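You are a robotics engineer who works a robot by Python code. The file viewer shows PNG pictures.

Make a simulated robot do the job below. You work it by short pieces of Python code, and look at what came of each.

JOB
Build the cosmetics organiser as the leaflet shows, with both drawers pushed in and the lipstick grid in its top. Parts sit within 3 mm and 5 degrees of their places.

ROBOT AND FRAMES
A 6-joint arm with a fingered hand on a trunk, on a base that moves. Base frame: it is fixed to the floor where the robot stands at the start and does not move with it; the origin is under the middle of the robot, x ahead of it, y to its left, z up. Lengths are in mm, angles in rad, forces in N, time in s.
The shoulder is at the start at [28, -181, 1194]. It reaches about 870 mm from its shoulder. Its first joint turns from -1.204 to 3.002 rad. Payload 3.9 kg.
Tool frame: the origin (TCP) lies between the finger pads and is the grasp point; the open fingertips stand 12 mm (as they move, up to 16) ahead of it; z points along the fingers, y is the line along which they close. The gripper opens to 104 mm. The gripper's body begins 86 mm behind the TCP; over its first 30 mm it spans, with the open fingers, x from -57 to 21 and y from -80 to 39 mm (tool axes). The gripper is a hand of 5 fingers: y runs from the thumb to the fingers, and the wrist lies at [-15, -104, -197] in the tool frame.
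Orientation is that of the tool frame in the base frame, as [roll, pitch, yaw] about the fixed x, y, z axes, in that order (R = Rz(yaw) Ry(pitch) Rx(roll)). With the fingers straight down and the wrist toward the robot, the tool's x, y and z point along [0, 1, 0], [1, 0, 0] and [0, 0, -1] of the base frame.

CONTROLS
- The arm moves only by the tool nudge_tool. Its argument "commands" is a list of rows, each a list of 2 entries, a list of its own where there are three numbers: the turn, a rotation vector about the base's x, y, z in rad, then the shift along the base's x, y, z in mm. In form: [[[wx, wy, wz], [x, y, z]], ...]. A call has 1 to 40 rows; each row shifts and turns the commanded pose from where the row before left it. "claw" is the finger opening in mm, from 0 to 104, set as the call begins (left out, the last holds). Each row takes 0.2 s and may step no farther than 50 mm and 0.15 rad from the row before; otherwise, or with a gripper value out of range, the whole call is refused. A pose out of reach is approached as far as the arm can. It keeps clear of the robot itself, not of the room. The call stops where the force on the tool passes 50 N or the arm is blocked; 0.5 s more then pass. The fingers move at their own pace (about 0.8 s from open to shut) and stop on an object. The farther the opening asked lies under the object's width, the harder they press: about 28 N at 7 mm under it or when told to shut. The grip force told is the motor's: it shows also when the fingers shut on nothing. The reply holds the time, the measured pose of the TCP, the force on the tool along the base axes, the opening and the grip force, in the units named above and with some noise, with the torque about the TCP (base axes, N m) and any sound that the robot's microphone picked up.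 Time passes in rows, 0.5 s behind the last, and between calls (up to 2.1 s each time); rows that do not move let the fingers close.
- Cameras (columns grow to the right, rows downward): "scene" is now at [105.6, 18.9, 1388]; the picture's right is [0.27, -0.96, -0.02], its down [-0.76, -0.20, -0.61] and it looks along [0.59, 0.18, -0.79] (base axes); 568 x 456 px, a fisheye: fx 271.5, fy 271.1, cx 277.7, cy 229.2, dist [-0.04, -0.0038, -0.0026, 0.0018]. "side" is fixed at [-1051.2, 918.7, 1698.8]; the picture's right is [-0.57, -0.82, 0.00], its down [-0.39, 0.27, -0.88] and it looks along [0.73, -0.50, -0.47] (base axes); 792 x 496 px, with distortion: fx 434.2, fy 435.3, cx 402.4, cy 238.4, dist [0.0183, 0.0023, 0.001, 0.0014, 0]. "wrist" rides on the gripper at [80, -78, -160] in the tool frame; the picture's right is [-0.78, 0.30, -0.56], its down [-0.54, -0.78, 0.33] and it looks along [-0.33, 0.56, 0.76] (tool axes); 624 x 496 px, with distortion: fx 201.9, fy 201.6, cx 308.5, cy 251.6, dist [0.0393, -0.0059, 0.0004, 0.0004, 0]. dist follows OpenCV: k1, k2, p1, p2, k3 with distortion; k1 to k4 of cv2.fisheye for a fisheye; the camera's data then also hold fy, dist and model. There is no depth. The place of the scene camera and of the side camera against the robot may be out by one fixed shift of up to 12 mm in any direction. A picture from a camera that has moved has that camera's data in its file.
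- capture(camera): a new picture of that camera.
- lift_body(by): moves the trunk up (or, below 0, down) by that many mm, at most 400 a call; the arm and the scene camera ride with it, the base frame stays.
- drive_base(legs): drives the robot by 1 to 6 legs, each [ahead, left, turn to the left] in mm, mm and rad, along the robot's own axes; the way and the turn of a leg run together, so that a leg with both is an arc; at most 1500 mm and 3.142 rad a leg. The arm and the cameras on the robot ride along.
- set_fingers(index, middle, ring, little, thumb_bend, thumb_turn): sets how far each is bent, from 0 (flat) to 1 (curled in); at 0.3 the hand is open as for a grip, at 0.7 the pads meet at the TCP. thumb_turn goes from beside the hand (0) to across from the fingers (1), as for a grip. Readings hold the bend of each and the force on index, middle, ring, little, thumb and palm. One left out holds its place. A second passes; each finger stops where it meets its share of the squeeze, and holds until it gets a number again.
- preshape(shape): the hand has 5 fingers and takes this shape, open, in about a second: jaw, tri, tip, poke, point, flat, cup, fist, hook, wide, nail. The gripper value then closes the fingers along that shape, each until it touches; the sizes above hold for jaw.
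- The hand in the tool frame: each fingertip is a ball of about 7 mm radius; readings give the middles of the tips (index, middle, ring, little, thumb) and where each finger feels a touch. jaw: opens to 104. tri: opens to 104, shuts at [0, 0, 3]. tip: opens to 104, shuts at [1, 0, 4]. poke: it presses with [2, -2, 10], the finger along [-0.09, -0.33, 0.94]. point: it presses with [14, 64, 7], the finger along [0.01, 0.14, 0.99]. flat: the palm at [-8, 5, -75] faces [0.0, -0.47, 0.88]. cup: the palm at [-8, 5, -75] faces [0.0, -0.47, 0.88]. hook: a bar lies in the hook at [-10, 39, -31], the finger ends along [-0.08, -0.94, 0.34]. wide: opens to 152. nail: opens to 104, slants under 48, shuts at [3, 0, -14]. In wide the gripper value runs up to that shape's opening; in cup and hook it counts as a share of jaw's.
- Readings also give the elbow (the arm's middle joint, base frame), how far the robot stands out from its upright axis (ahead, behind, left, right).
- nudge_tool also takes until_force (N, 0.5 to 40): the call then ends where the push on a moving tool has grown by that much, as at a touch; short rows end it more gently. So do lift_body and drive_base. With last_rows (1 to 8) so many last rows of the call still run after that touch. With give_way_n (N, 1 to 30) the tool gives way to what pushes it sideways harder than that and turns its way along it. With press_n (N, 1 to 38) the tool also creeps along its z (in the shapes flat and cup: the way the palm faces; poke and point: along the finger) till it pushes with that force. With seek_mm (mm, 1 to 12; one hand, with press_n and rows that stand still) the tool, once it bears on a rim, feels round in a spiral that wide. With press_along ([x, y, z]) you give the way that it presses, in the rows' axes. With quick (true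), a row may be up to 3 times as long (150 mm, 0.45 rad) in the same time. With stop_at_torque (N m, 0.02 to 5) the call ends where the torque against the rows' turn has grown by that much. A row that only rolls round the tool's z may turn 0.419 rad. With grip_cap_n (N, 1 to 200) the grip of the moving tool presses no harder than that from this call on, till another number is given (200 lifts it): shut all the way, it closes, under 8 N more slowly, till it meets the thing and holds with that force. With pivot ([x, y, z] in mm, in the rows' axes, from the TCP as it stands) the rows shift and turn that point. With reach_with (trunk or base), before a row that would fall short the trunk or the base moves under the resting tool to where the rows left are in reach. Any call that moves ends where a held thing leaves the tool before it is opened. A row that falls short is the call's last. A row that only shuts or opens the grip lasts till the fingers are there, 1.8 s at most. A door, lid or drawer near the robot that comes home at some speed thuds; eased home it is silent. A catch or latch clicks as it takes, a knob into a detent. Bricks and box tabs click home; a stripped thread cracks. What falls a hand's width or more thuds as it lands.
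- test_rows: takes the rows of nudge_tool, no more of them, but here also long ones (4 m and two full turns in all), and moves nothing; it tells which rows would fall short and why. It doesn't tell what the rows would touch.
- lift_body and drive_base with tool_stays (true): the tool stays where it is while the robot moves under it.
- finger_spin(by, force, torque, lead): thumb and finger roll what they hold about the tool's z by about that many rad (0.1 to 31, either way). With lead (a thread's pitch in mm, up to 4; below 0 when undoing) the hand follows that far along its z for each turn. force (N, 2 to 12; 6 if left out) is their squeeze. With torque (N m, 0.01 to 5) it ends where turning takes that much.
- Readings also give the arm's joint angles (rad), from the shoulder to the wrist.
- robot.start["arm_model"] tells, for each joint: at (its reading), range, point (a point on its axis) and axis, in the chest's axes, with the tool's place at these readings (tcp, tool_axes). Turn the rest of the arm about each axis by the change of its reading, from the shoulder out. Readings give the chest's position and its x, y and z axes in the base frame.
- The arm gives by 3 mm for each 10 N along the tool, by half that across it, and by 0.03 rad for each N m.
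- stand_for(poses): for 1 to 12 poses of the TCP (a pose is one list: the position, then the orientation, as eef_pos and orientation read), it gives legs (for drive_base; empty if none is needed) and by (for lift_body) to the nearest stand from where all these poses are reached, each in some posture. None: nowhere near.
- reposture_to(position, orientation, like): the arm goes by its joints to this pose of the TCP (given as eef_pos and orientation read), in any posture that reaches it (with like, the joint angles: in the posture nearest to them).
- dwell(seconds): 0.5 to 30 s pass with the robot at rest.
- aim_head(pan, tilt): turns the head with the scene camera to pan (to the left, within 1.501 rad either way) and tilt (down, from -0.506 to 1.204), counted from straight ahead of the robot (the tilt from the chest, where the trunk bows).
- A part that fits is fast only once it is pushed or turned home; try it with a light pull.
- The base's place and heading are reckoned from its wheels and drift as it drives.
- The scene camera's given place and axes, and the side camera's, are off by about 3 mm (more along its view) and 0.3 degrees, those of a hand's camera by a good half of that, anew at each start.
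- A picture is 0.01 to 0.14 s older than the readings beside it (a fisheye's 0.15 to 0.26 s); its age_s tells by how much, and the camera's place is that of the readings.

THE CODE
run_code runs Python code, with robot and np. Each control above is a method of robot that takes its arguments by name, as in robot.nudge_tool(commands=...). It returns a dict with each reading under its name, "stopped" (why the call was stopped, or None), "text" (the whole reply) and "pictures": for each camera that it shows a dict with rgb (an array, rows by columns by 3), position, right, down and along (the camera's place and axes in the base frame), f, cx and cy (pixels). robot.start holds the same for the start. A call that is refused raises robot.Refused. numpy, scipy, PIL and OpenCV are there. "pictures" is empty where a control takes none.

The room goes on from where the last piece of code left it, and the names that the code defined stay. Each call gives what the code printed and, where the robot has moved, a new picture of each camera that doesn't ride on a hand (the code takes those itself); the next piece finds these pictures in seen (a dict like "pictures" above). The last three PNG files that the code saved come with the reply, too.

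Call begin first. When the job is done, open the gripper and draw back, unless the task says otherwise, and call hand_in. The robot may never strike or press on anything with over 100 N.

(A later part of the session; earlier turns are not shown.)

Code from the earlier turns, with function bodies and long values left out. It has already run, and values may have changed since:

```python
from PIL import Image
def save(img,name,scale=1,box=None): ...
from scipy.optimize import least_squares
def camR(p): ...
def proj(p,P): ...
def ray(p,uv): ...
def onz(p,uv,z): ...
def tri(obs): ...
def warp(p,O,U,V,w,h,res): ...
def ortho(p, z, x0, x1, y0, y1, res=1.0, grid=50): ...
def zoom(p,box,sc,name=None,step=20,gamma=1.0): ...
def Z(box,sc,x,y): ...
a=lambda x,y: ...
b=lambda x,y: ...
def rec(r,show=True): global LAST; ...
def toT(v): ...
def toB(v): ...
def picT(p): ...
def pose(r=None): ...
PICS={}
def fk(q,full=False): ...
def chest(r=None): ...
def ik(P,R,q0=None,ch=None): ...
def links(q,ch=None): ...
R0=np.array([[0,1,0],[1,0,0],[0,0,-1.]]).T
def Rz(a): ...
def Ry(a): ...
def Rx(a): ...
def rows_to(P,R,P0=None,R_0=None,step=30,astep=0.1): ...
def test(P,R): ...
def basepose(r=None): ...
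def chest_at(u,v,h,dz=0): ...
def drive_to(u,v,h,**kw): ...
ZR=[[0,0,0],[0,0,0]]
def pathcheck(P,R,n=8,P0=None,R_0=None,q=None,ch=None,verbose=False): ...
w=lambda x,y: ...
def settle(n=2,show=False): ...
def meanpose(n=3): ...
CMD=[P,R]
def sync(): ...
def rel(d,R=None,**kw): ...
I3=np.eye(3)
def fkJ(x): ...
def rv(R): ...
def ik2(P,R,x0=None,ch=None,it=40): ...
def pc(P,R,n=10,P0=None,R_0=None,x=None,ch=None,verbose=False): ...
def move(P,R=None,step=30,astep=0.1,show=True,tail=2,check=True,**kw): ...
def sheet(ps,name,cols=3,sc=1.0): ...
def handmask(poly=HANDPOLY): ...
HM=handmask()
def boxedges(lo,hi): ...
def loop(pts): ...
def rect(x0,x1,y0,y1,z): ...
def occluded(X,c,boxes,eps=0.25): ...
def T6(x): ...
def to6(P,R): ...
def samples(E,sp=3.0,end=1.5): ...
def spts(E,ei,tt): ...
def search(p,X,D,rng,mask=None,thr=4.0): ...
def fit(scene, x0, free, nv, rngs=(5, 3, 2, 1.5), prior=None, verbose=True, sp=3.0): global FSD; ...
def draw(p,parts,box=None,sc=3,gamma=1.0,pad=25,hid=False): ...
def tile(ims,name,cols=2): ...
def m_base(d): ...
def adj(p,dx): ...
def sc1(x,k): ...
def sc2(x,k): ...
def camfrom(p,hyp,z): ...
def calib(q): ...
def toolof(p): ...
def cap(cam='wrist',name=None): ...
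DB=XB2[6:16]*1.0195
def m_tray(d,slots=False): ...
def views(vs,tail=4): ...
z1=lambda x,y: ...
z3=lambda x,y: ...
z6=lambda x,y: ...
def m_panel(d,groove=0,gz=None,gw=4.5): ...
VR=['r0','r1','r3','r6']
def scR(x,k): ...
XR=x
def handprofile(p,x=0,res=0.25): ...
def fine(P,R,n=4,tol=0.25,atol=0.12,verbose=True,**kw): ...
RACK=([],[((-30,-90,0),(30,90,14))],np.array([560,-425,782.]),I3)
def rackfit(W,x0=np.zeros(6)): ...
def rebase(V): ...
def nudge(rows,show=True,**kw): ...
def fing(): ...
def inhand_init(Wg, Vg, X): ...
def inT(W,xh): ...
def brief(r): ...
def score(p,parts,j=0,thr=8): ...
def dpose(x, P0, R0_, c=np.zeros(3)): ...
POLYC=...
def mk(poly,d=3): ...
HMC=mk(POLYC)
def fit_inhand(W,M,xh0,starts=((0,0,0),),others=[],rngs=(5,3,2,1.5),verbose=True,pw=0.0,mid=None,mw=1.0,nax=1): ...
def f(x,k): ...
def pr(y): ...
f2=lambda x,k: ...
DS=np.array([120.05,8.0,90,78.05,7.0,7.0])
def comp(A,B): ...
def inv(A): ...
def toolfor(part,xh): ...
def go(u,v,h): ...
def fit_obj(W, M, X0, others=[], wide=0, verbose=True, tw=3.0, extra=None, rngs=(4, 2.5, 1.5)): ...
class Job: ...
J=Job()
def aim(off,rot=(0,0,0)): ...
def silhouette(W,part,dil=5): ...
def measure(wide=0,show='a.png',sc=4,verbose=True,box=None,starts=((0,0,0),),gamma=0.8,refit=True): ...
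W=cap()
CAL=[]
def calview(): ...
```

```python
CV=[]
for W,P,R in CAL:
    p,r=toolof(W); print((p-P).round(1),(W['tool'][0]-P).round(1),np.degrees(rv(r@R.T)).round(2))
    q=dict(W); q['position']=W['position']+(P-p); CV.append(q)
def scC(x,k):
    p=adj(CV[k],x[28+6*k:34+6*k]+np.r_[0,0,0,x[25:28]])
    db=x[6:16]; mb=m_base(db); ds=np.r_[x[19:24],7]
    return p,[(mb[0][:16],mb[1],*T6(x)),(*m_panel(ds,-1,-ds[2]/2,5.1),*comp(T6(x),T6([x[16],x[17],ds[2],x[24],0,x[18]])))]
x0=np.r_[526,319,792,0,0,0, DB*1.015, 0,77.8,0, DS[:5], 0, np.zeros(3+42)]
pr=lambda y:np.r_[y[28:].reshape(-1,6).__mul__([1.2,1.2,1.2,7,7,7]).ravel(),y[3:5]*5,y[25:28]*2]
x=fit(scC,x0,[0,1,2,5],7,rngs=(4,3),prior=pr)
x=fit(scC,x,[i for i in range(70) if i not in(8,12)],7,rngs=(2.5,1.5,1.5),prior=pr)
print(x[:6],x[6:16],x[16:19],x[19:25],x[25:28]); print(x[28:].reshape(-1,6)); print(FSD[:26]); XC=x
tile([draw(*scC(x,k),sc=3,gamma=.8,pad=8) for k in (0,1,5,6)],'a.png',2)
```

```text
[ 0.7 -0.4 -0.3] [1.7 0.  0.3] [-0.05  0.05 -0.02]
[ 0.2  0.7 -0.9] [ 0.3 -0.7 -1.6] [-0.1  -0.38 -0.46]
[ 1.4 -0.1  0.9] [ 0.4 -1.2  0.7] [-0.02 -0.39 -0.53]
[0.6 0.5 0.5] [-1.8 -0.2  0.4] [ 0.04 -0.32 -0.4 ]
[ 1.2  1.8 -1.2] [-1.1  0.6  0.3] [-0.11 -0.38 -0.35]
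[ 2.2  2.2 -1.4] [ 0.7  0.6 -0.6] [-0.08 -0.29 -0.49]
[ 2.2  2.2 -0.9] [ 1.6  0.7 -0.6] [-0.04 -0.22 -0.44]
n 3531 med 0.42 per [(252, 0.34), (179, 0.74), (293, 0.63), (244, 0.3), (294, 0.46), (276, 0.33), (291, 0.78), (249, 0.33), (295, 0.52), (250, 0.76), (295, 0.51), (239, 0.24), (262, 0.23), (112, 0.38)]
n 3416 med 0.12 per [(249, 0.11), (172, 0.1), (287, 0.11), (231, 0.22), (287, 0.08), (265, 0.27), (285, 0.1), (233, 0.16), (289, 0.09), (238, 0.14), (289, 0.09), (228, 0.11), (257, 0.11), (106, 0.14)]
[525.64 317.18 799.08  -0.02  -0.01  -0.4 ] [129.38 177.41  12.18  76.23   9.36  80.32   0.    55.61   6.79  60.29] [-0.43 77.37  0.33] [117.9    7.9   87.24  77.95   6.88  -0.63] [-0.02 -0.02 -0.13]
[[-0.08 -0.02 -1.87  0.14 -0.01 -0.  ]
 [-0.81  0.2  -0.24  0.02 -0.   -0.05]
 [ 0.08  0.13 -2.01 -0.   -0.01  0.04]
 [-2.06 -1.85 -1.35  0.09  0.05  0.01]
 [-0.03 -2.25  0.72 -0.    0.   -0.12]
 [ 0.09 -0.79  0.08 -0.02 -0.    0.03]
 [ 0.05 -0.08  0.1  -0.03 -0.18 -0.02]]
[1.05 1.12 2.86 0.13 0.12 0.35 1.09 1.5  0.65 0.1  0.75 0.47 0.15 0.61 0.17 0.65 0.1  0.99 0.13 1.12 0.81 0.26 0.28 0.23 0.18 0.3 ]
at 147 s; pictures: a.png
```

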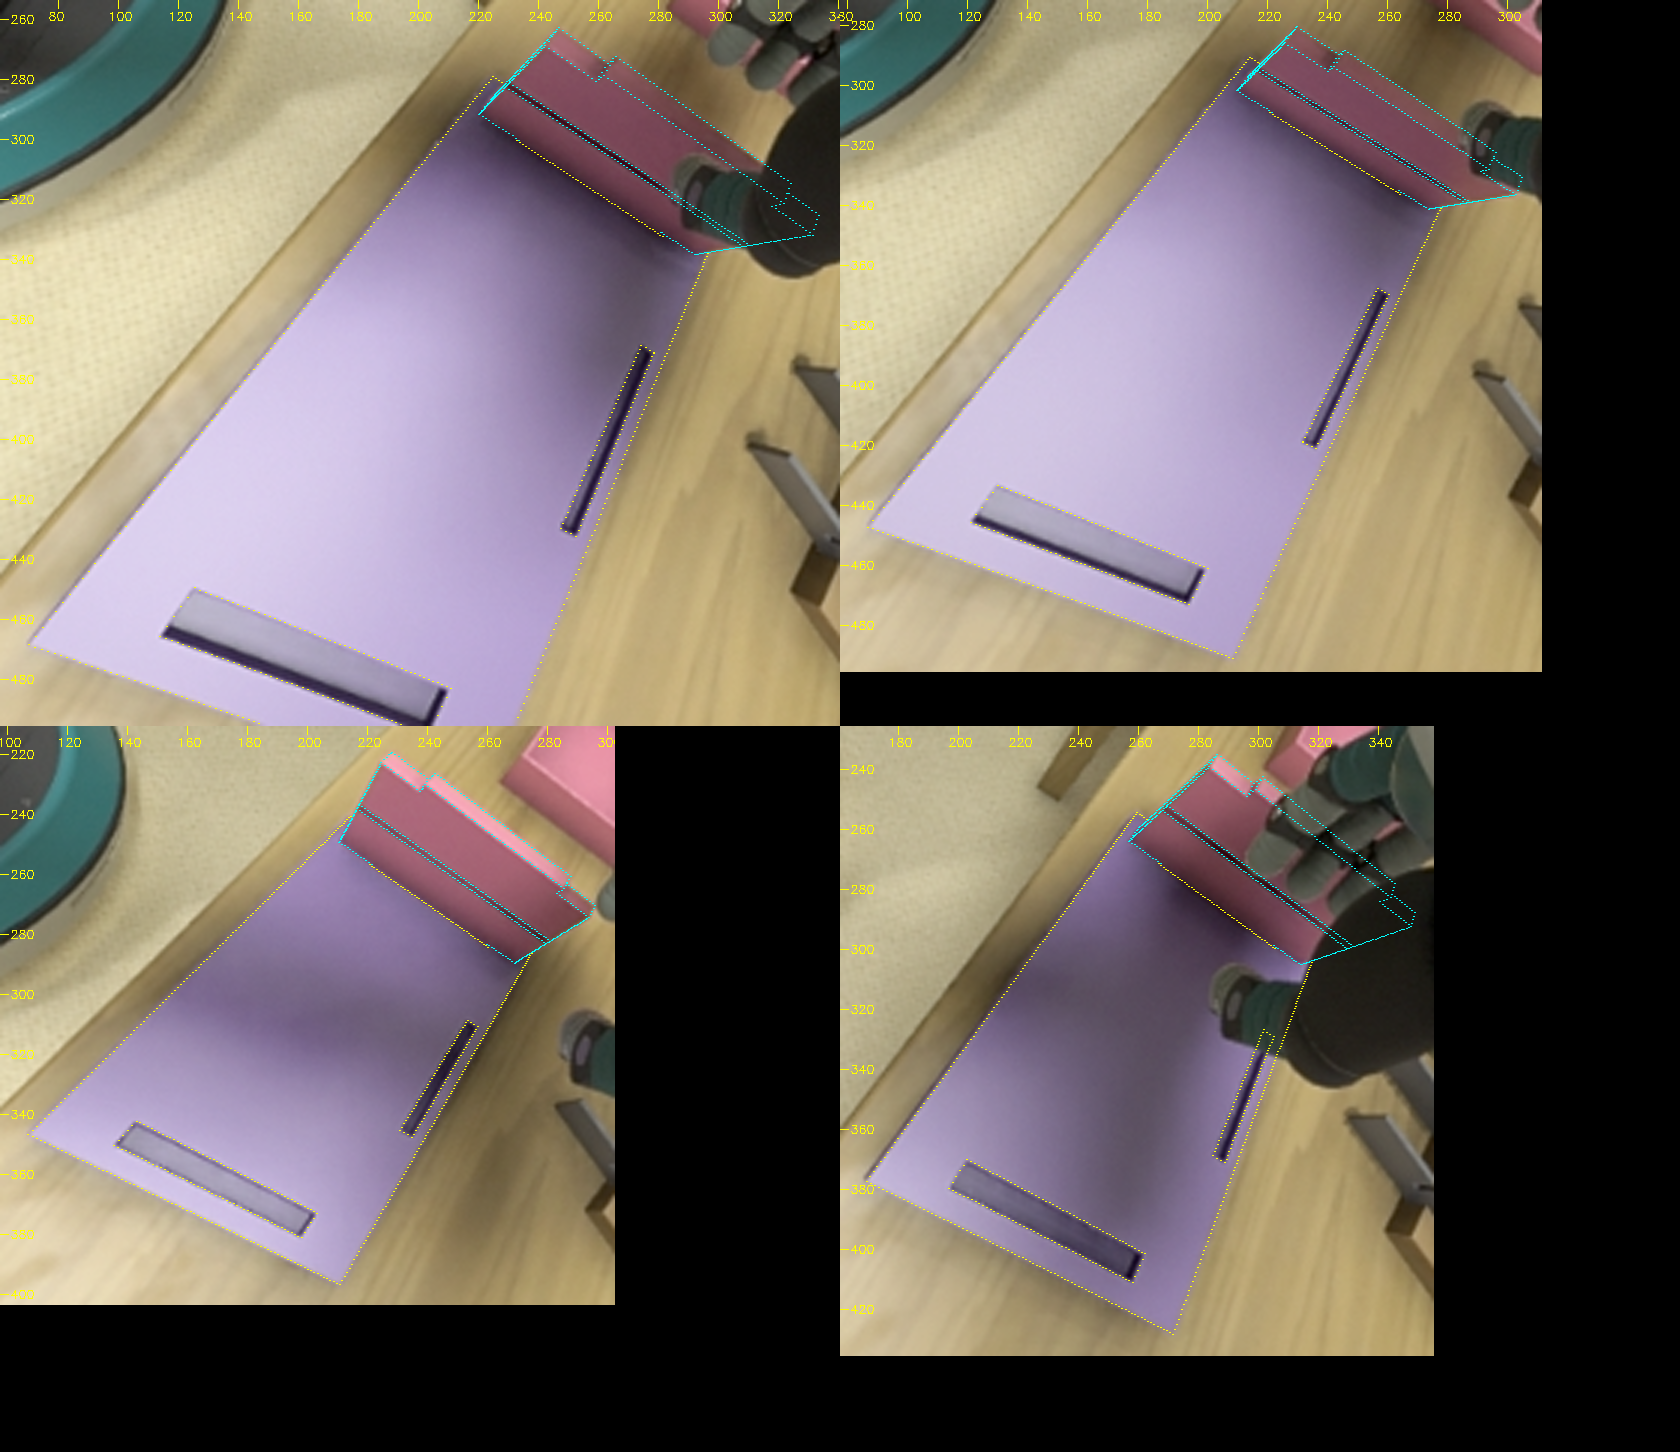

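```python
DB=np.array([130,178,12,76.55,9.2,80.3,0,55.85,6.7,60.4]); MB=m_base(DB); MBT=(MB[0][:16],MB[1])
DS=np.array([118.2,7.95,87.7,78.1,6.95,6.95]); MS=m_panel(DS,-1,-43.85,5.0)
W=J.W
xh_=fit_inhand(W,MS,J.xh+[0.5,0,-2,0,0,0],others=[(*MBT,*T6(J.X))],rngs=(2,1.5),mid=(0,-1.4,3),mw=0.05)
W2=dict(W); W2['mask']=HMC|silhouette(W,(*MS,*inT(W,xh_)),7)
X_=fit_obj(W2,MBT,J.X,others=[(*MS,*inT(W,xh_))],tw=8)
rl=comp(inv(comp(T6(X_),(np.array([0,76.55,87.7]),I3))),inT(W,xh_)); print(xh_,rl[0]+rl[1]@[0,0,-90]+[0,0,90],np.degrees(rv(rl[1])))
# rack again, with the side panel's size fixed as the scale
def scR(x,k):
    p=adj(PICS[VR[k]],x[44+6*k:50+6*k])
    return p,[(*MS,*T6(x[0:6])),(*MS,*T6(x[6:12])),(*m_panel(x[30:36]),*T6(x[12:18])),(*m_panel(x[36:42]),*T6(x[18:24])),RACK]
x=np.r_[XR[:44],np.zeros(24)]; x[[2,8,14,20]]+=3; x[30:33]=[143.4,6,87.7]; x[35]=7
pr=lambda y:np.r_[(y[44:].reshape(-1,6)*[.3,.3,.3,5,5,5]).ravel(),(y[[8,14]]-y[2])*10]
x=fit(scR,x,[0,1,2,3,5,6,7,8,9,11,12,13,14,15,17,18,19,20,21,23,30,31,32,33,34,36,37,38]+list(range(44,68)),4,rngs=(3,2,1.5,1.5),prior=pr)
print(x[:24].reshape(-1,6),x[30:42].reshape(-1,6),x[44:].reshape(-1,6)); XR2=x
```

```text
n 175 med 0.11 per [(175, 0.11)]
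score 130 change [ 0.7  -1.33 -0.39  0.1   0.39 -0.19] sd [0.24 0.35 0.86 0.21 0.23 0.21] mid err 0.06
n 167 med 0.12 per [(167, 0.12)]
obj [526.11 319.1  796.52  -0.01  -0.01  -0.05] sd [0.11 0.13 0.27 0.08 0.09 0.1 ]
[  -1.54   -2.01  -15.11  177.58    1.86 -173.08] [-0.08  0.06  0.93] [ 0.63  0.07 -0.19]
n 2810 med 0.13 per [(222, 0.16), (142, 0.08), (188, 0.06), (159, 0.12), (279, 0.25), (220, 0.26), (174, 0.08), (181, 0.08), (177, 0.23), (212, 0.13), (161, 0.12), (227, 0.18), (171, 0.11), (150, 0.1)]
[[ 560.9  -356.11  884.33    0.48    0.     -0.13]
 [ 560.71 -400.54  884.35   -0.46    0.     -0.09]
 [ 560.58 -445.06  884.31   -0.35    0.     -0.17]
 [ 560.44 -495.66  899.64    2.9     0.     -0.19]] [[143.49   5.95  86.52  58.     6.88   7.  ]
 [151.62   4.42 109.62   0.     0.     0.  ]] [[-1.4  -0.07  0.92  0.02 -0.56  0.3 ]
 [-0.38  0.52 -1.35  0.01 -0.49  0.23]
 [ 1.36 -0.33 -0.02 -0.17 -0.25  0.01]
 [ 2.04 -1.92  1.65 -0.02 -0.01 -0.04]]
at 147 s; pictures: none, as the robot has not moved
```

```python
DK=np.array([143.5,5.95,87.7,58.0,6.95,6.95]); MK=m_panel(DK); DH=np.array([151.6,4.2,111,0,0,0]); MH=m_panel(DH)
XN=np.array([0.5,0.4,1.5,0.2,-1.4,0.2])
def reach(poses,st,dz=0,x0=None):
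    ch=chest_at(*st,dz); out=[]
    for P,R in poses:
        # come from the nominal hand-down pose of this stand
        Pn=np.array([st[0],st[1],0])+Rz(st[2])@[560,-280,0]+[0,0,P[2]]; Rn=Rz(st[2])@R0
        o=ik2(Pn,Rn,XN,ch); o=pc(P,R,n=5,P0=Pn,R_0=Rn,x=o['x'],ch=ch); e=ik2(P,R,o['x'],ch); out.append(e)
    return max(o['err'] for o in out),min(o['mar'] for o in out),min(o['sv'] for o in out),out
def findstand(poses,us=(-120,-40,40,110),vs=(250,330,400,470),hs=(-20,-10,0,10,20,35),dzs=(0,),top=6):
    res=[]
    for u in us:
        for v in vs:
            for h in hs:
                for dz in dzs:
                    e,m,sv,out=reach(poses,(u,v,h),dz)
                    if e<1: res.append((min(m*200,sv),u,v,h,dz,round(m,2),round(sv),out[0]['x'],out[0]['elbow'].round()))
    res.sort(key=lambda r:-r[0])
    for r in res[:top]: print(r[1:])
    return res
import time; t0=time.time()
res=findstand([(np.array([530,240,870.]),Rz(-88)@R0),(np.array([530,240,930.]),Rz(-88)@R0)]); print(time.time()-t0)
```

```text
(-120, 470, 20, 0, np.float64(0.23), 68, array([ 0.77,  0.18,  0.73, -0.5 , -1.62,  1.76]), array([ 204.,  332., 1081.]))
(-120, 400, 20, 0, np.float64(0.21), 59, array([ 0.84,  0.07,  0.63, -0.58, -1.63,  1.85]), array([ 208.,  305., 1096.]))
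(-40, 470, 0, 0, np.float64(0.2), 85, array([ 0.71, -0.18,  0.83, -0.78, -1.6 ,  1.66]), array([ 205.,  351., 1068.]))
(-120, 330, 20, 0, np.float64(0.23), 33, array([ 0.97, -0.04,  0.38, -0.62, -1.59,  1.99]), array([ 218.,  277., 1132.]))
(-40, 470, 10, 0, np.float64(0.15), 107, array([ 0.59, -0.02,  1.06, -0.66, -1.72,  1.64]), array([ 206.,  337., 1037.]))
(40, 470, 0, 0, np.float64(0.15), 128, array([ 0.43, -0.23,  1.29, -0.87, -1.71,  1.51]), array([ 210.,  367., 1015.]))
5.558613538742065
at 147 s; pictures: none, as the robot has not moved
```

```python
XBASE=J.X.copy()
move([540,280,1000],Rz(80)@R0)
go(-10,-200,20)
r=rec(robot.preshape(shape='tri')); fing()
nudge([ZR]*3,claw=22); fing()
print(pc([557,-400,940],Rz(88)@R0))
move([557,-400,940],Rz(88)@R0)
W=cap()
RO=[(MS,comp(inv(T6(XR2[6:12])),T6(XR2[6:12]))),(MK,comp(inv(T6(XR2[6:12])),T6(XR2[12:18]))),(MH,comp(inv(T6(XR2[6:12])),T6(XR2[18:24])))]
X2=fit_obj(W,RO,np.r_[558,-400,884,0,0,-2.3],wide=14,tw=1)
Image.fromarray(draw(W,[(*m,*comp(T6(X2),o)) for m,o in RO],sc=3.5,box=(80,190,420,496))).save('a.png')
```

```text
t 148.4 P [541.4 281.4 998.8] rpy [ 0.1 -0.  79.8] F [-0.3 -0.3 -0.2] M [ 0.06 -0.03  0.01] gap 30.2 gf 0.0 stop None
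t 153.6 P [ 597.3 -315.8  998.6] rpy [ 0.1 -0.  79.7] F [-0.2  0.2  0.7] M [-0.03  0.05  0.01] gap 30.2 gf 0.2 stop None
base [ -10.2 -191.2   20.6]
t 155.0 P [ 597.3 -314.8 1000. ] rpy [ 0.1 -0.  79.7] F [-0.3 -0.7 -0.1] M [-0.03  0.02  0.  ] gap 98.5 gf 0.0 stop None
tips [[9.0, 57.3, 3.5], [-8.7, 58.2, 4.7], [-24.2, -6.6, -50.5], [-36.3, -7.9, -57.3], [-0.3, -59.1, 2.1]] ff [0.1, 0.1, 0.0, 0.0, 0.0, 0.0] bend [0.31, 0.31, 0.92, 0.93, 0.33, 0.98]
t 157.5 P [ 597.3 -314.8 1000. ] rpy [ 0.1 -0.  79.7] F [ 0.1  0.4 -0.3] M [ 0.01 -0.    0.02] gap 22.4 gf 0.0 stop None
tips [[7.9, 17.5, 4.1], [-9.0, 18.2, 2.3], [-25.4, -6.7, -54.5], [-36.5, -7.7, -62.0], [0.7, -19.4, 2.8]] ff [0.0, 0.0, 0.1, 0.0, 0.1, 0.0] bend [0.62, 0.62, 0.95, 0.96, 0.62, 1.0]
{'err': 0.2, 'mar': 0.26, 'sv': 82.91, 'ez': 1079.25, 'x': array([ 0.39,  0.78,  1.52,  1.36, -1.64, -1.08]), 'elbow': array([ 257., -534., 1088.])}
t 159.0 P [ 557.4 -402.4  939.6] rpy [ 0.1  0.  87.7] F [ 0.1 -0.4  0.3] M [ 0.03 -0.02 -0.01] gap 23.1 gf 0.0 stop None
n 669 med 0.17 per [(192, 0.19), (237, 0.16), (240, 0.14)]
obj [ 567.89 -399.02  884.28   -0.21    0.09   -1.51] sd [0.1  0.05 0.34 0.07 0.13 0.04]
at 159 s; pictures: scene, side, a.png
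```

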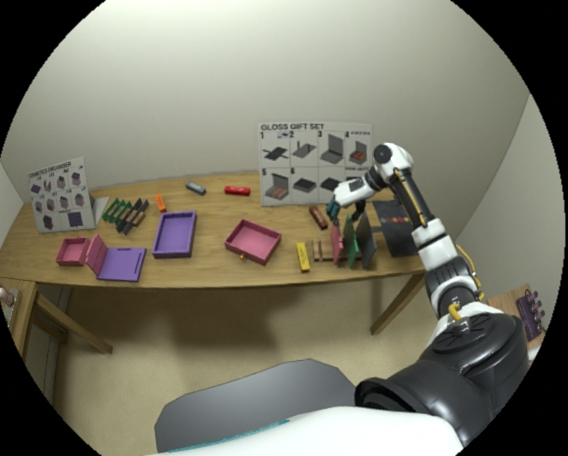

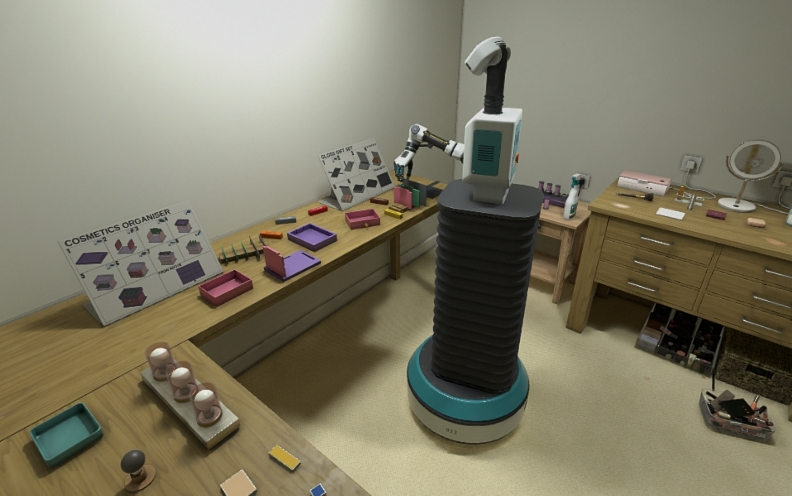

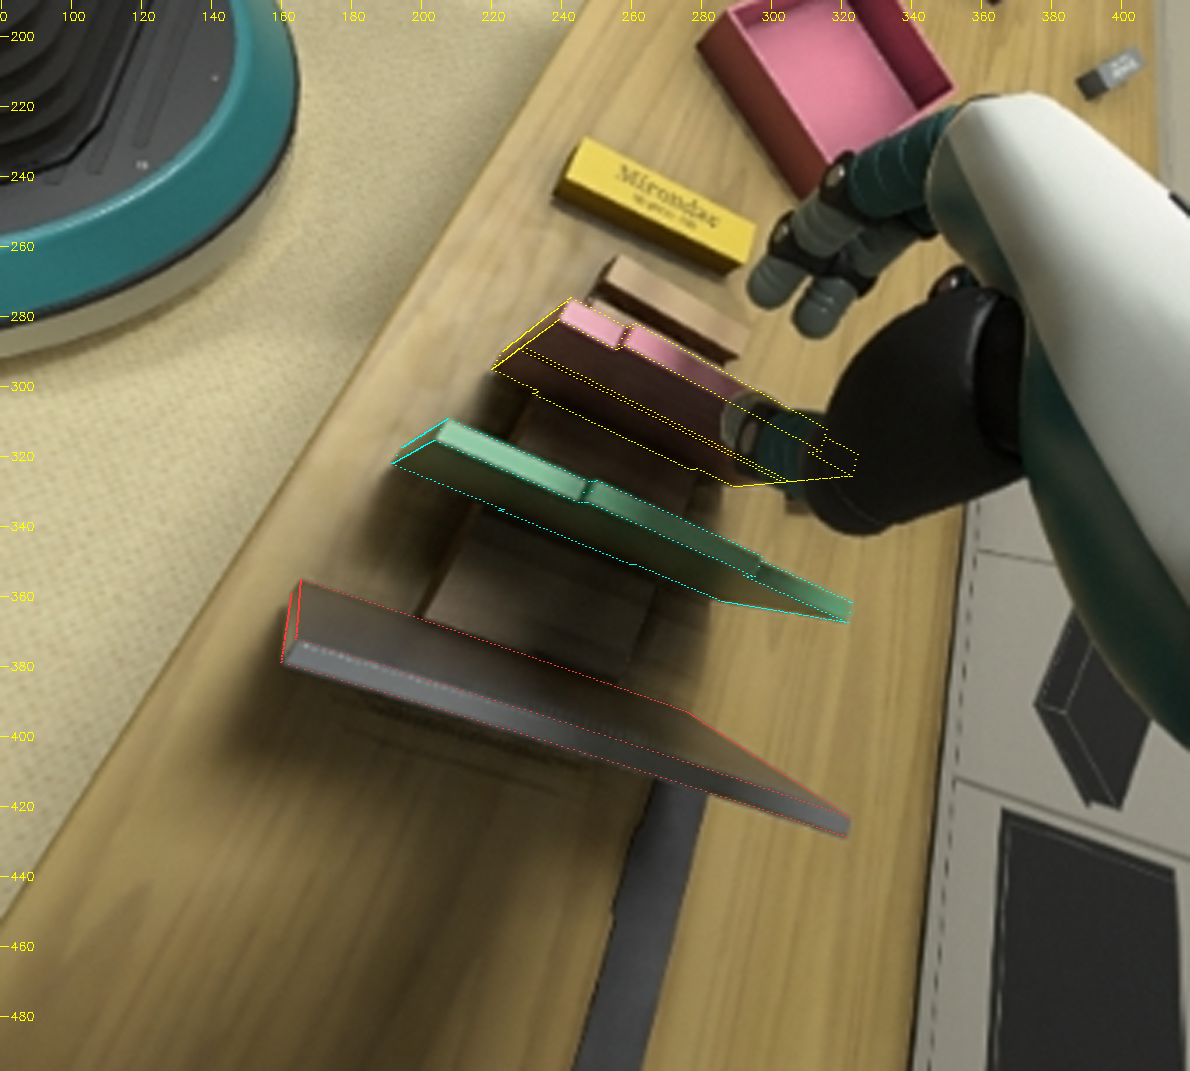

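```python
def look(mask=None):
    W=cap(); P,R=toolof(W); W['position']=W['position']+(CMD[0]-P); CMD[1]=R
    if mask is not None: W['mask']=mask
    return W
W=look(); X2=fit_obj(W,RO,X2,tw=1,verbose=False)
RG=Rz(90)@R0
def grasp_pose(X,off): 
    P,R=T6(np.r_[X[:3],0,0,X[5]]); return P+R@np.array(off,float),R@RG
move(*grasp_pose(X2,[0,0.7,22]),show=False)
W=look(); X2=fit_obj(W,RO,X2,tw=1); 
move(*grasp_pose(X2,[0,0.7,15]),show=False)
move(*grasp_pose(X2,[0,0.7,-15]),step=5,until_force=3)
W=look(); X2=fit_obj(W,RO,X2,tw=1); xh0=to6(*comp(inv(toolof(W)),T6(X2))); print(xh0)
if not LAST['stopped']:
    nudge([ZR]*5,claw=0); fing(); print(LAST.get('touch'))
    rel([0,0,25],step=5,until_force=8)
    rel([0,0,110],step=20); fing(); print(LAST.get('touch'))
    W=look(HMC)
    xh=fit_inhand(W,MS,xh0,[(0,0,0),(0,0,4),(3,0,0),(-3,0,0)],mid=(0,-2,3),mw=0.1); print(xh)
    Image.fromarray(draw(W,[(*MS,*inT(W,xh))],sc=6,gamma=.7)).save('a.png')
```

```text
n 681 med 0.18 per [(192, 0.15), (235, 0.19), (254, 0.26)]
obj [ 567.39 -398.61  883.64   -0.22    0.09   -1.5 ] sd [0.1  0.05 0.23 0.06 0.11 0.04]
t 162.4 P [ 567.7 -398.4  867.5] rpy [ 0.2 -0.1 88.8] F [-0.8  0.9  0.5] M [-0.02  0.01 -0.02] gap 23.1 gf 0.1 stop None
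n 623 med 0.21 per [(155, 0.21), (209, 0.18), (259, 0.33)]
obj [ 566.9  -399.61  883.47   -0.16   -0.02   -1.49] sd [0.08 0.04 0.21 0.06 0.08 0.04]
[   0.5    -1.67  -14.84  179.7     0.15 -179.68]
t 164.7 P [ 567.5 -398.9  867.2] rpy [ 0.2 -0.1 88.7] F [ 0.2 -0.2  0.2] M [-0.01 -0.07 -0.04] gap 2.6 gf 27.9 stop None
tips [[11.1, 7.7, 2.9], [-8.1, 8.0, 3.4], [-23.7, -6.0, -64.0], [-35.8, -6.6, -68.5], [1.3, -8.2, 2.3]] ff [14.7, 11.9, 0.0, 0.0, 26.5, 0.0] bend [0.69, 0.7, 1.0, 1.0, 0.69, 1.0]
[[11.4, 3.9, 2.6], [-8.5, 3.2, 2.5], None, None, [1.5, -4.3, 2.3]]
t 166.3 P [ 568.6 -399.8  892.2] rpy [ 0.3 -0.1 88.7] F [ 0.1 -0.3 -0.7] M [-0.01  0.   -0.03] gap 2.6 gf 27.8 stop None
t 168.4 P [ 566.9 -398.3 1004.5] rpy [ 0.3 -0.1 88.7] F [ 0.2 -0.1 -1.2] M [-0.04  0.03 -0.01] gap 2.4 gf 27.7 stop None
tips [[9.2, 8.4, 3.8], [-8.4, 8.8, 3.4], [-25.0, -3.8, -65.8], [-37.1, -6.1, -69.6], [-0.2, -7.8, 2.6]] ff [14.3, 11.8, 0.0, 0.0, 26.1, 0.0] bend [0.7, 0.69, 1.0, 1.0, 0.69, 1.0]
[[9.5, 3.5, 3.2], [-9.2, 4.7, 2.7], None, None, [0.8, -3.7, 3.8]]
n 185 med 0.1 per [(185, 0.1)]
score 156 change [ 0.38  1.49  1.49  1.57  0.66 -2.85] sd [0.28 0.79 1.75 0.27 0.22 0.19] mid err -0.17
[  0.64   0.21 -13.39 178.14  -0.54 177.47]
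at 168 s; pictures: scene, side, a.png
```

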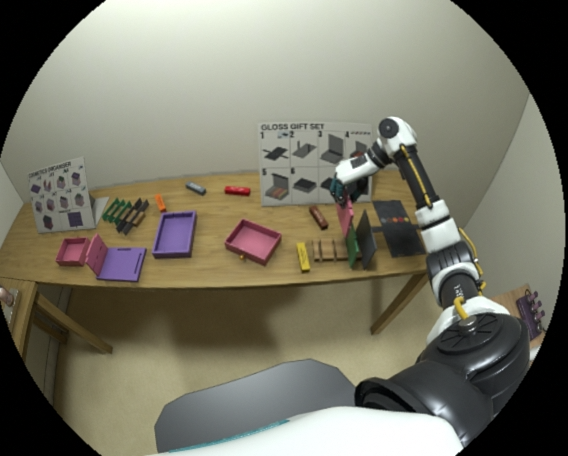

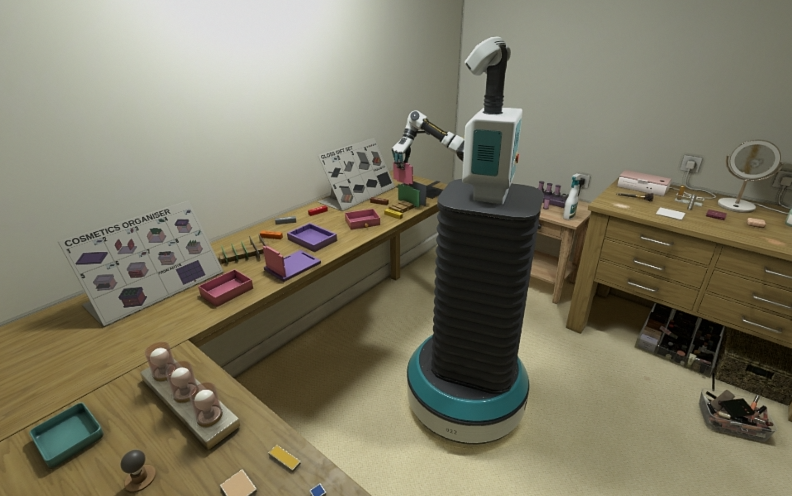

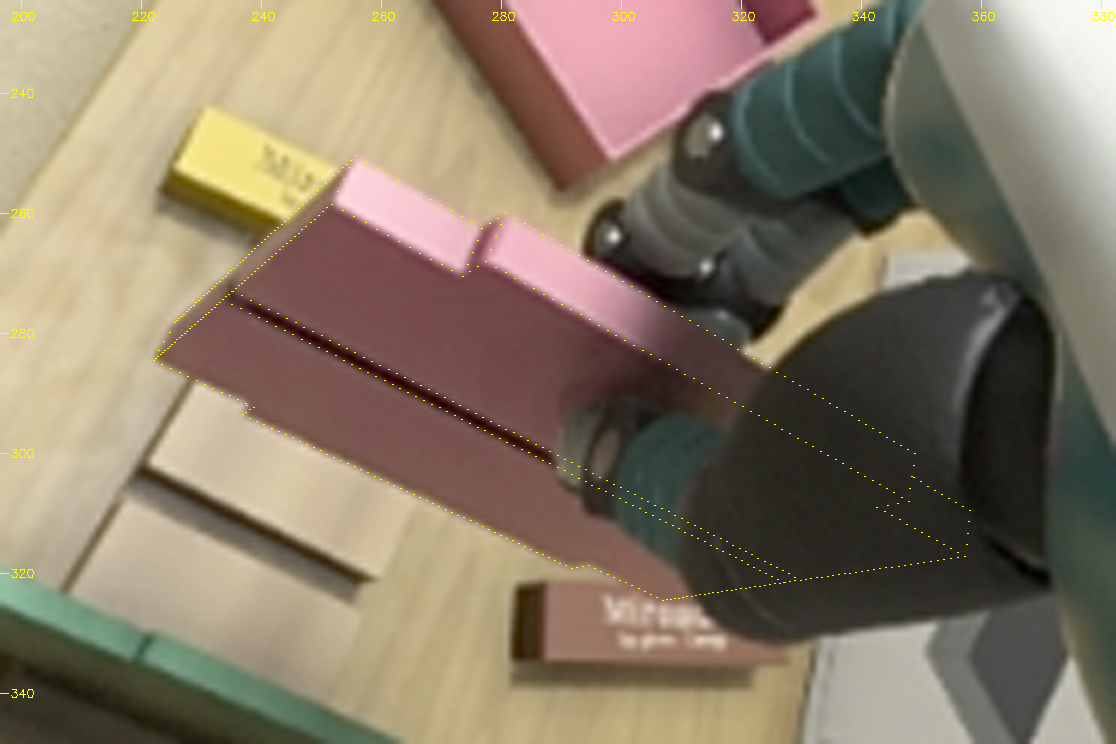

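```python
def fit_inhand(W,M,xh0,starts=((0,0,0),),others=[],rngs=(5,3,2,1.5),verbose=True,pw=0.0,cons=()):
    P,R=toolof(W); p0,r0=T6(xh0); best=None
    def f(x,k):
        p,r=dpose(x,p0,r0); return W,[(*M,P+R@p,R@r)]+[([],o[1],o[2],o[3]) for o in others]
    def ce(y):
        p,r=dpose(y,p0,r0); return np.array([(np.array(q)-p)@r[:,ax]-val for q,ax,val,w_ in cons])
    ws=np.array([c[3] for c in cons])
    pr=lambda y:np.r_[y*pw,ce(y)*ws]
    for st in starts:
        x=fit(f,np.r_[0,0,0,st],range(6),1,rngs=rngs,verbose=False,prior=pr); sc=score(*f(x,0))
        if best is None or sc>best[0]: best=(sc,x)
    x=fit(f,best[1],range(6),1,rngs=(1.5,),verbose=verbose,prior=pr)
    if verbose: print('score',round(best[0]),'change',x,'sd',FSD,'cons err',ce(x))
    return to6(*dpose(x,p0,r0))
def measure(wide=0,show='a.png',sc=4,verbose=True,box=None,starts=((0,0,0),),gamma=0.7,refit=True):
    W=look(J.mask); J.W=W
    oth=[(*m,*comp(T6(J.X),o)) for m,o in J.fixed]
    if refit: J.xh=fit_inhand(W,J.M,J.xh,starts=starts,others=oth,rngs=(3,2,1.5),cons=J.cons,pw=J.pw,verbose=verbose)
    held=(*J.M,*inT(W,J.xh)); W2=dict(W); W2['mask']=J.mask|silhouette(W,held,7)
    J.X=fit_obj(W2,J.fixed,J.X,others=[held],wide=wide,verbose=verbose,tw=8)
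    J.rel=comp(inv(comp(T6(J.X),J.goal)),inT(W,J.xh))
    e=J.rel[0]+J.rel[1]@J.ref-J.ref; eg=J.goal[1]@e
    print('xh',J.xh,'X',J.X,'\nREL (organiser axes)',eg,'rot',J.goal[1]@np.degrees(rv(J.rel[1])))
    if show: Image.fromarray(draw(W,[held]+[(*m,*comp(T6(J.X),o)) for m,o in J.fixed],box=box,sc=sc,gamma=gamma)).save(show)
    return eg
def aim(off,rot=(0,0,0)):
    g=comp(T6(J.X),J.goal); G=J.goal[1].T; loc=dpose(np.r_[G@np.array(off,float),G@np.array(rot,float)],np.zeros(3),I3,J.ref)
    return toolfor(comp(g,loc),J.xh)
POLYT=POLYC.copy(); POLYT[5:12]=[(326,281),(318,281),(305,274),(293,266),(294,258),(306,252),(309,243)]; POLYT[12]=(316,238)
HMT=mk(POLYT)
J.mask=HMT; J.M=MS; J.cons=[((0,0,3),1,0,0.3),((0,0,0),2,-14.8,0.6)]; J.pw=0.02
J.xh=fit_inhand(look(HMT),MS,xh,cons=J.cons,rngs=(2,1.5)); print(J.xh)
print(pc([580,-380,1020],Rz(0)@R0)); move([580,-380,1020],Rz(0)@R0)
go(-90,450,15)
print(pc([530,240,1000],Rz(-88)@R0,verbose=True))
```

```text
n 176 med 0.09 per [(176, 0.09)]
score 151 change [-0.03  0.02  0.13 -0.01  0.01  0.02] sd [0.27 0.74 1.64 0.25 0.21 0.19] cons err [0.27 1.54]
[  0.61   0.22 -13.26 178.16  -0.55 177.5 ]
{'err': 0.09, 'mar': 0.33, 'sv': 66.22, 'ez': 1032.81, 'x': array([ 0.33,  0.53,  1.98,  0.29, -1.67,  0.48]), 'elbow': array([ 236., -473., 1033.])}
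t 172.5 P [ 579.6 -380.8 1019.6] rpy [-0.2  0.3  0. ] F [-0.2 -0.  -1. ] M [ 0.01 -0.    0.04] gap 2.1 gf 27.7 stop None
t 176.8 P [ 476.6  191.3 1018.6] rpy [-0.1  0.4 -5.3] F [-0.8 -0.3 -1.7] M [ 0.03  0.01 -0.02] gap 2.6 gf 28.0 stop None
base [-89.4 431.6  15.6]
0.1 [ 0.37  0.42  1.93  0.12 -1.72  0.52] 0.0 91 elbow [ 134.  166. 1025.] wrist [ 378.  206. 1215.]
0.2 [ 0.42  0.33  1.87 -0.04 -1.75  0.58] 0.0 102 elbow [ 143.  198. 1021.] wrist [ 386.  226. 1213.]
0.3 [ 0.46  0.26  1.8  -0.19 -1.77  0.65] 0.0 113 elbow [ 151.  225. 1021.] wrist [ 395.  245. 1211.]
0.4 [ 0.51  0.2   1.72 -0.32 -1.79  0.74] 0.0 125 elbow [ 160.  248. 1025.] wrist [ 407.  264. 1209.]
0.5 [ 0.55  0.15  1.63 -0.43 -1.8   0.85] 0.0 134 elbow [ 168.  267. 1031.] wrist [ 421.  281. 1207.]
0.6 [ 0.6   0.11  1.54 -0.52 -1.82  0.97] 0.0 140 elbow [ 178.  282. 1039.] wrist [ 437.  297. 1205.]
0.7 [ 0.65  0.08  1.44 -0.58 -1.85  1.1 ] 0.0 137 elbow [ 188.  295. 1049.] wrist [ 454.  312. 1203.]
0.8 [ 0.7   0.06  1.33 -0.63 -1.89  1.24] 0.0 130 elbow [ 199.  305. 1061.] wrist [ 472.  324. 1201.]
0.9 [ 0.76  0.05  1.21 -0.66 -1.92  1.38] 0.0 119 elbow [ 211.  313. 1075.] wrist [ 491.  335. 1199.]
1.0 [ 0.83  0.04  1.08 -0.66 -1.96  1.54] 0.0 107 elbow [ 224.  320. 1092.] wrist [ 511.  344. 1197.]
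{'err': 0.02, 'mar': 0.05, 'sv': 90.58, 'ez': 1020.99, 'x': array([ 0.83,  0.04,  1.08, -0.66, -1.96,  1.54]), 'elbow': array([ 224.,  320., 1092.])}
at 178 s; pictures: scene, side
```

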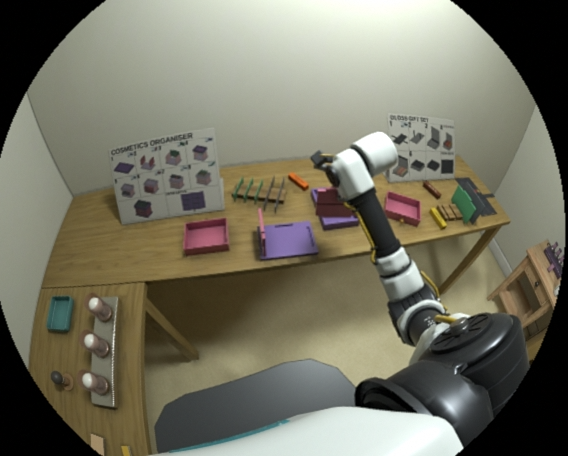

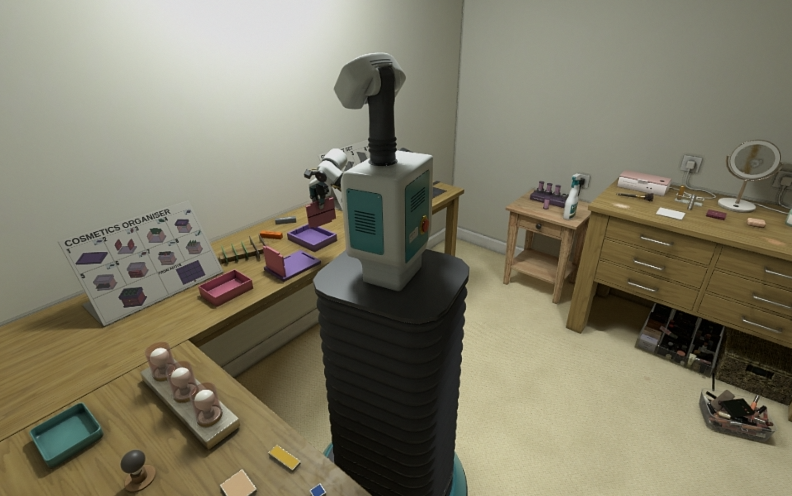

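```python
def fit(scene,x0,free,nv,rngs=(5,3,2,1.5),prior=None,verbose=True,sp=3.0):
    x=np.array(x0,float); free=np.array(free)
    for rng in rngs:
        obs=[]
        for k in range(nv):
            p,parts=scene(x,k)
            for j,(E,Bx,P,R) in enumerate(parts):
                if not len(E): continue
                ei,tt=samples(E,sp); X,D=spts(E,ei,tt); X=X@R.T+P; D=D@R.T
                ok,tg,n,wt=search(p,X,D,rng,p.get('mask',HM if p['rgb'].shape[1]==624 else None))
                for (_,B2,P2,R2) in parts: ok&=~occluded((X-P2)@R2,R2.T@(p['position']-P2),B2)
                obs.append((k,j,ei[ok],tt[ok],tg[ok],n[ok],wt[ok]))
        N=sum(len(o[2]) for o in obs)
        def res(z,split=False):
            y=x.copy(); y[free]=z; out=[]; sc={k:scene(y,k) for k in range(nv)}
            for k,j,ei,tt,tg,n,wt in obs:
                if not len(ei): out.append(np.zeros(0)); continue
                p,parts=sc[k]; E,Bx,P,R=parts[j]; X,_=spts(E,ei,tt)
                out.append(((proj(p,X@R.T+P)-tg)*n).sum(1)*wt)
            if split: return out
            if prior is not None: out.append(prior(y))
            return np.concatenate(out)
        def loss(z):
            r=np.array([np.log1p(z),1/(1+z),-1/(1+z)**2]); r[0,N:]=z[N:]; r[1,N:]=1; r[2,N:]=0; return r
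        z0=x[free].copy()
        o=least_squares(lambda d:res(z0+d-1),np.ones(len(free)),loss=loss,f_scale=max(0.25,rng/5),max_nfev=15)
        x[free]=z0+o.x-1
    rs=res(x[free],True); al=np.concatenate(rs)
    try: sd=np.sqrt(np.diag(np.linalg.inv(o.jac.T@o.jac)))*0.6
    except Exception: sd=None
    if verbose: print('n',len(al),'med',np.round(np.median(np.abs(al)),2),'per',[(len(r_),float(np.round(np.median(np.abs(r_)),2))) for r_ in rs if len(r_)][:14])
    global FSD; FSD=sd
    return x
O0=(np.zeros(3),I3); GL=(np.array([0,76.55,87.7]),I3); GR=(np.array([0,-76.55,87.7]),Rz(180)); GK=(np.array([55.85,0,87.7]),Rz(-90))
J.X=XBASE.copy(); J.fixed=[(MBT,O0),(([],MS[1]),GL)]; J.goal=GR; J.ref=np.array([0,0,-94.6])
move([520,230,970],Rz(-45)@R0,show=False)
P,R=aim([0,0,60]); print(P,pc(P,R)); move(P,R)
measure(wide=20)
```

```text
[525.5  242.46 930.24] {'err': 0.01, 'mar': 0.16, 'sv': 89.4, 'ez': 1030.11, 'x': array([ 0.79,  0.02,  0.9 , -0.66, -1.85,  1.74]), 'elbow': array([ 214.,  324., 1083.])}
t 181.8 P [525.  242.9 931.5] rpy [ -0.8  -2.  -92.5] F [-0.8  0.1 -0.8] M [-0.05 -0.02  0.  ] gap 2.4 gf 27.9 stop None
n 181 med 0.09 per [(181, 0.09)]
score 155 change [-1.   -0.92 -1.01  0.21 -0.12  1.95] sd [0.18 0.42 0.89 0.17 0.21 0.17] cons err [1.25 0.56]
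n 226 med 0.11 per [(226, 0.11)]
obj [527.05 316.11 796.87   0.02   0.     0.15] sd [0.09 0.11 0.3  0.07 0.07 0.08]
xh [ -0.37  -0.62 -14.27 177.94  -0.43 179.45] X [527.05 316.11 796.87   0.02   0.     0.15] 
REL (organiser axes) [-2.57  4.07 59.93] rot [-0.03  0.44 -2.23]
at 182 s; pictures: scene, side, a.png
```

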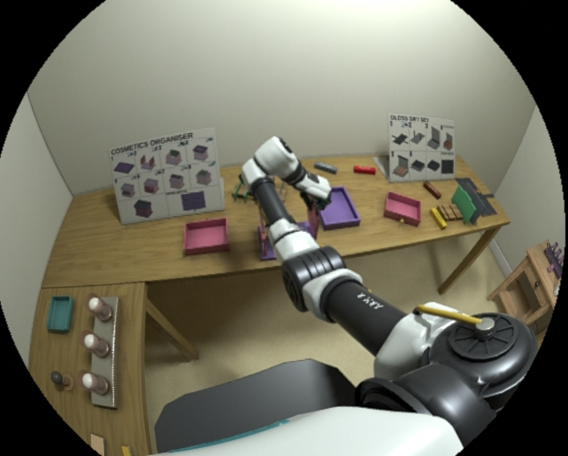

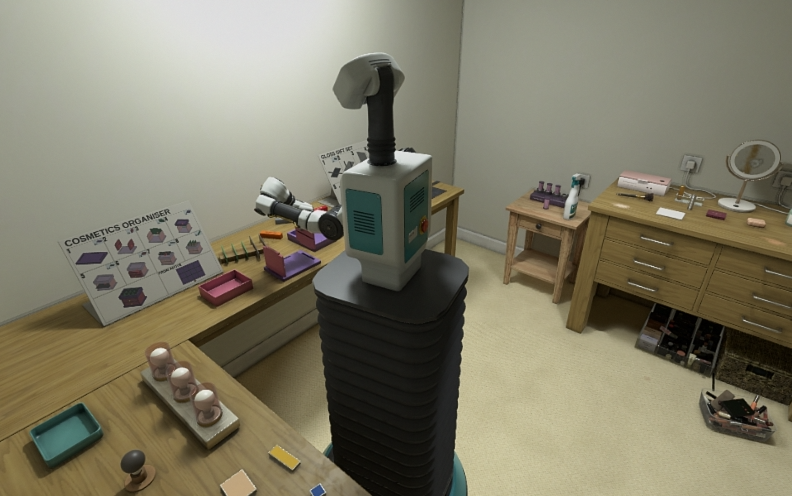

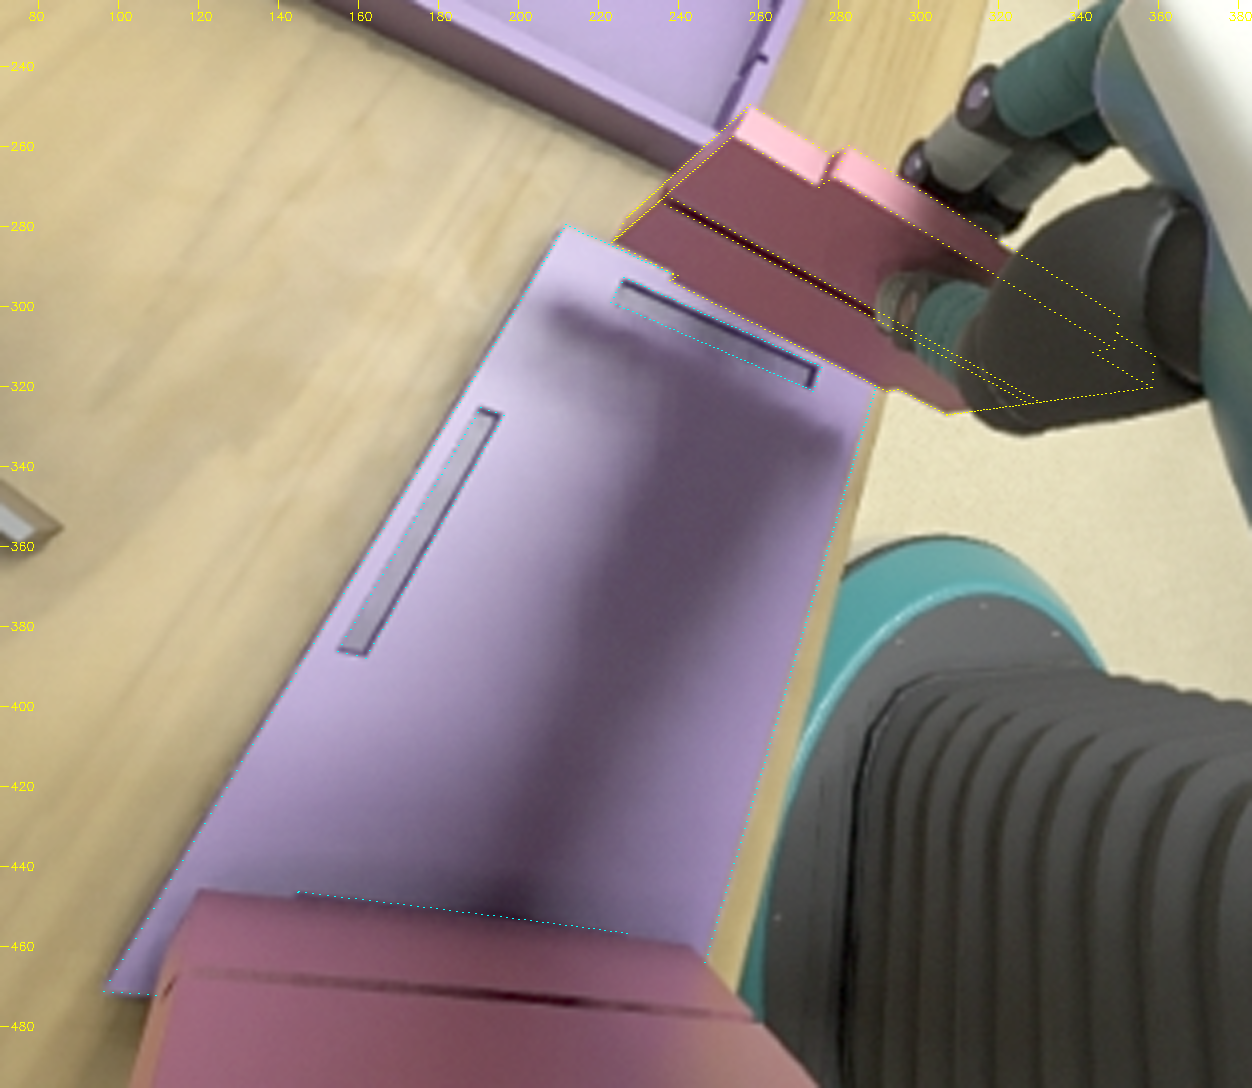

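```python
move(*aim([0,0,24]),step=10,show=False); measure(show=None,verbose=False)
move(*aim([0,0,11]),step=5,show=False); e=measure(show=None,verbose=False)
for i in range(3):
    if np.abs(e[:2]).max()<0.35 and np.abs(np.degrees(rv(J.rel[1]))[2])<0.25: break
    move(*aim([0,0,10]),step=5,show=False,tail=3); e=measure(show=None,verbose=False)
measure(sc=7,box=(190,230,370,370))
```

```text
xh [ -0.35  -0.64 -14.24 177.96  -0.43 179.53] X [525.66 315.45 797.27   0.02  -0.02   0.49] 
REL (organiser axes) [ 1.12  0.63 23.56] rot [-0.02 -0.1  -0.35]
xh [ -0.42  -0.58 -14.11 177.89  -0.49 179.5 ] X [526.41 315.7  796.88   0.02   0.     0.4 ] 
REL (organiser axes) [-0.74 -0.18 11.27] rot [0.07 0.02 0.22]
xh [ -0.39  -0.6  -14.13 177.93  -0.46 179.5 ] X [525.62 315.5  796.54   0.02  -0.     0.38] 
REL (organiser axes) [ 0.93  0.2  10.37] rot [-0.   -0.06  0.23]
xh [ -0.37  -0.66 -14.26 177.95  -0.42 179.52] X [525.9  315.83 796.7    0.02  -0.     0.29] 
REL (organiser axes) [-0.24 -0.17  9.96] rot [ 0.07  0.07 -0.33]
xh [ -0.44  -0.58 -14.12 177.88  -0.52 179.5 ] X [526.3  315.28 796.77   0.03   0.     0.37] 
REL (organiser axes) [-0.71  0.76  9.8 ] rot [0.19 0.11 0.22]
n 181 med 0.08 per [(181, 0.08)]
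score 153 change [ 0.   -0.03 -0.05 -0.02 -0.01  0.  ] sd [0.17 0.42 0.89 0.17 0.22 0.18] cons err [1.24 0.66]
n 177 med 0.1 per [(177, 0.1)]
obj [526.3  315.26 796.78   0.02   0.     0.37] sd [0.08 0.14 0.31 0.07 0.07 0.08]
xh [ -0.43  -0.61 -14.17 177.9   -0.51 179.5 ] X [526.3  315.26 796.78   0.02   0.     0.37] 
REL (organiser axes) [-0.72  0.78  9.85] rot [0.18 0.11 0.21]
at 187 s; pictures: scene, side, a.png
```

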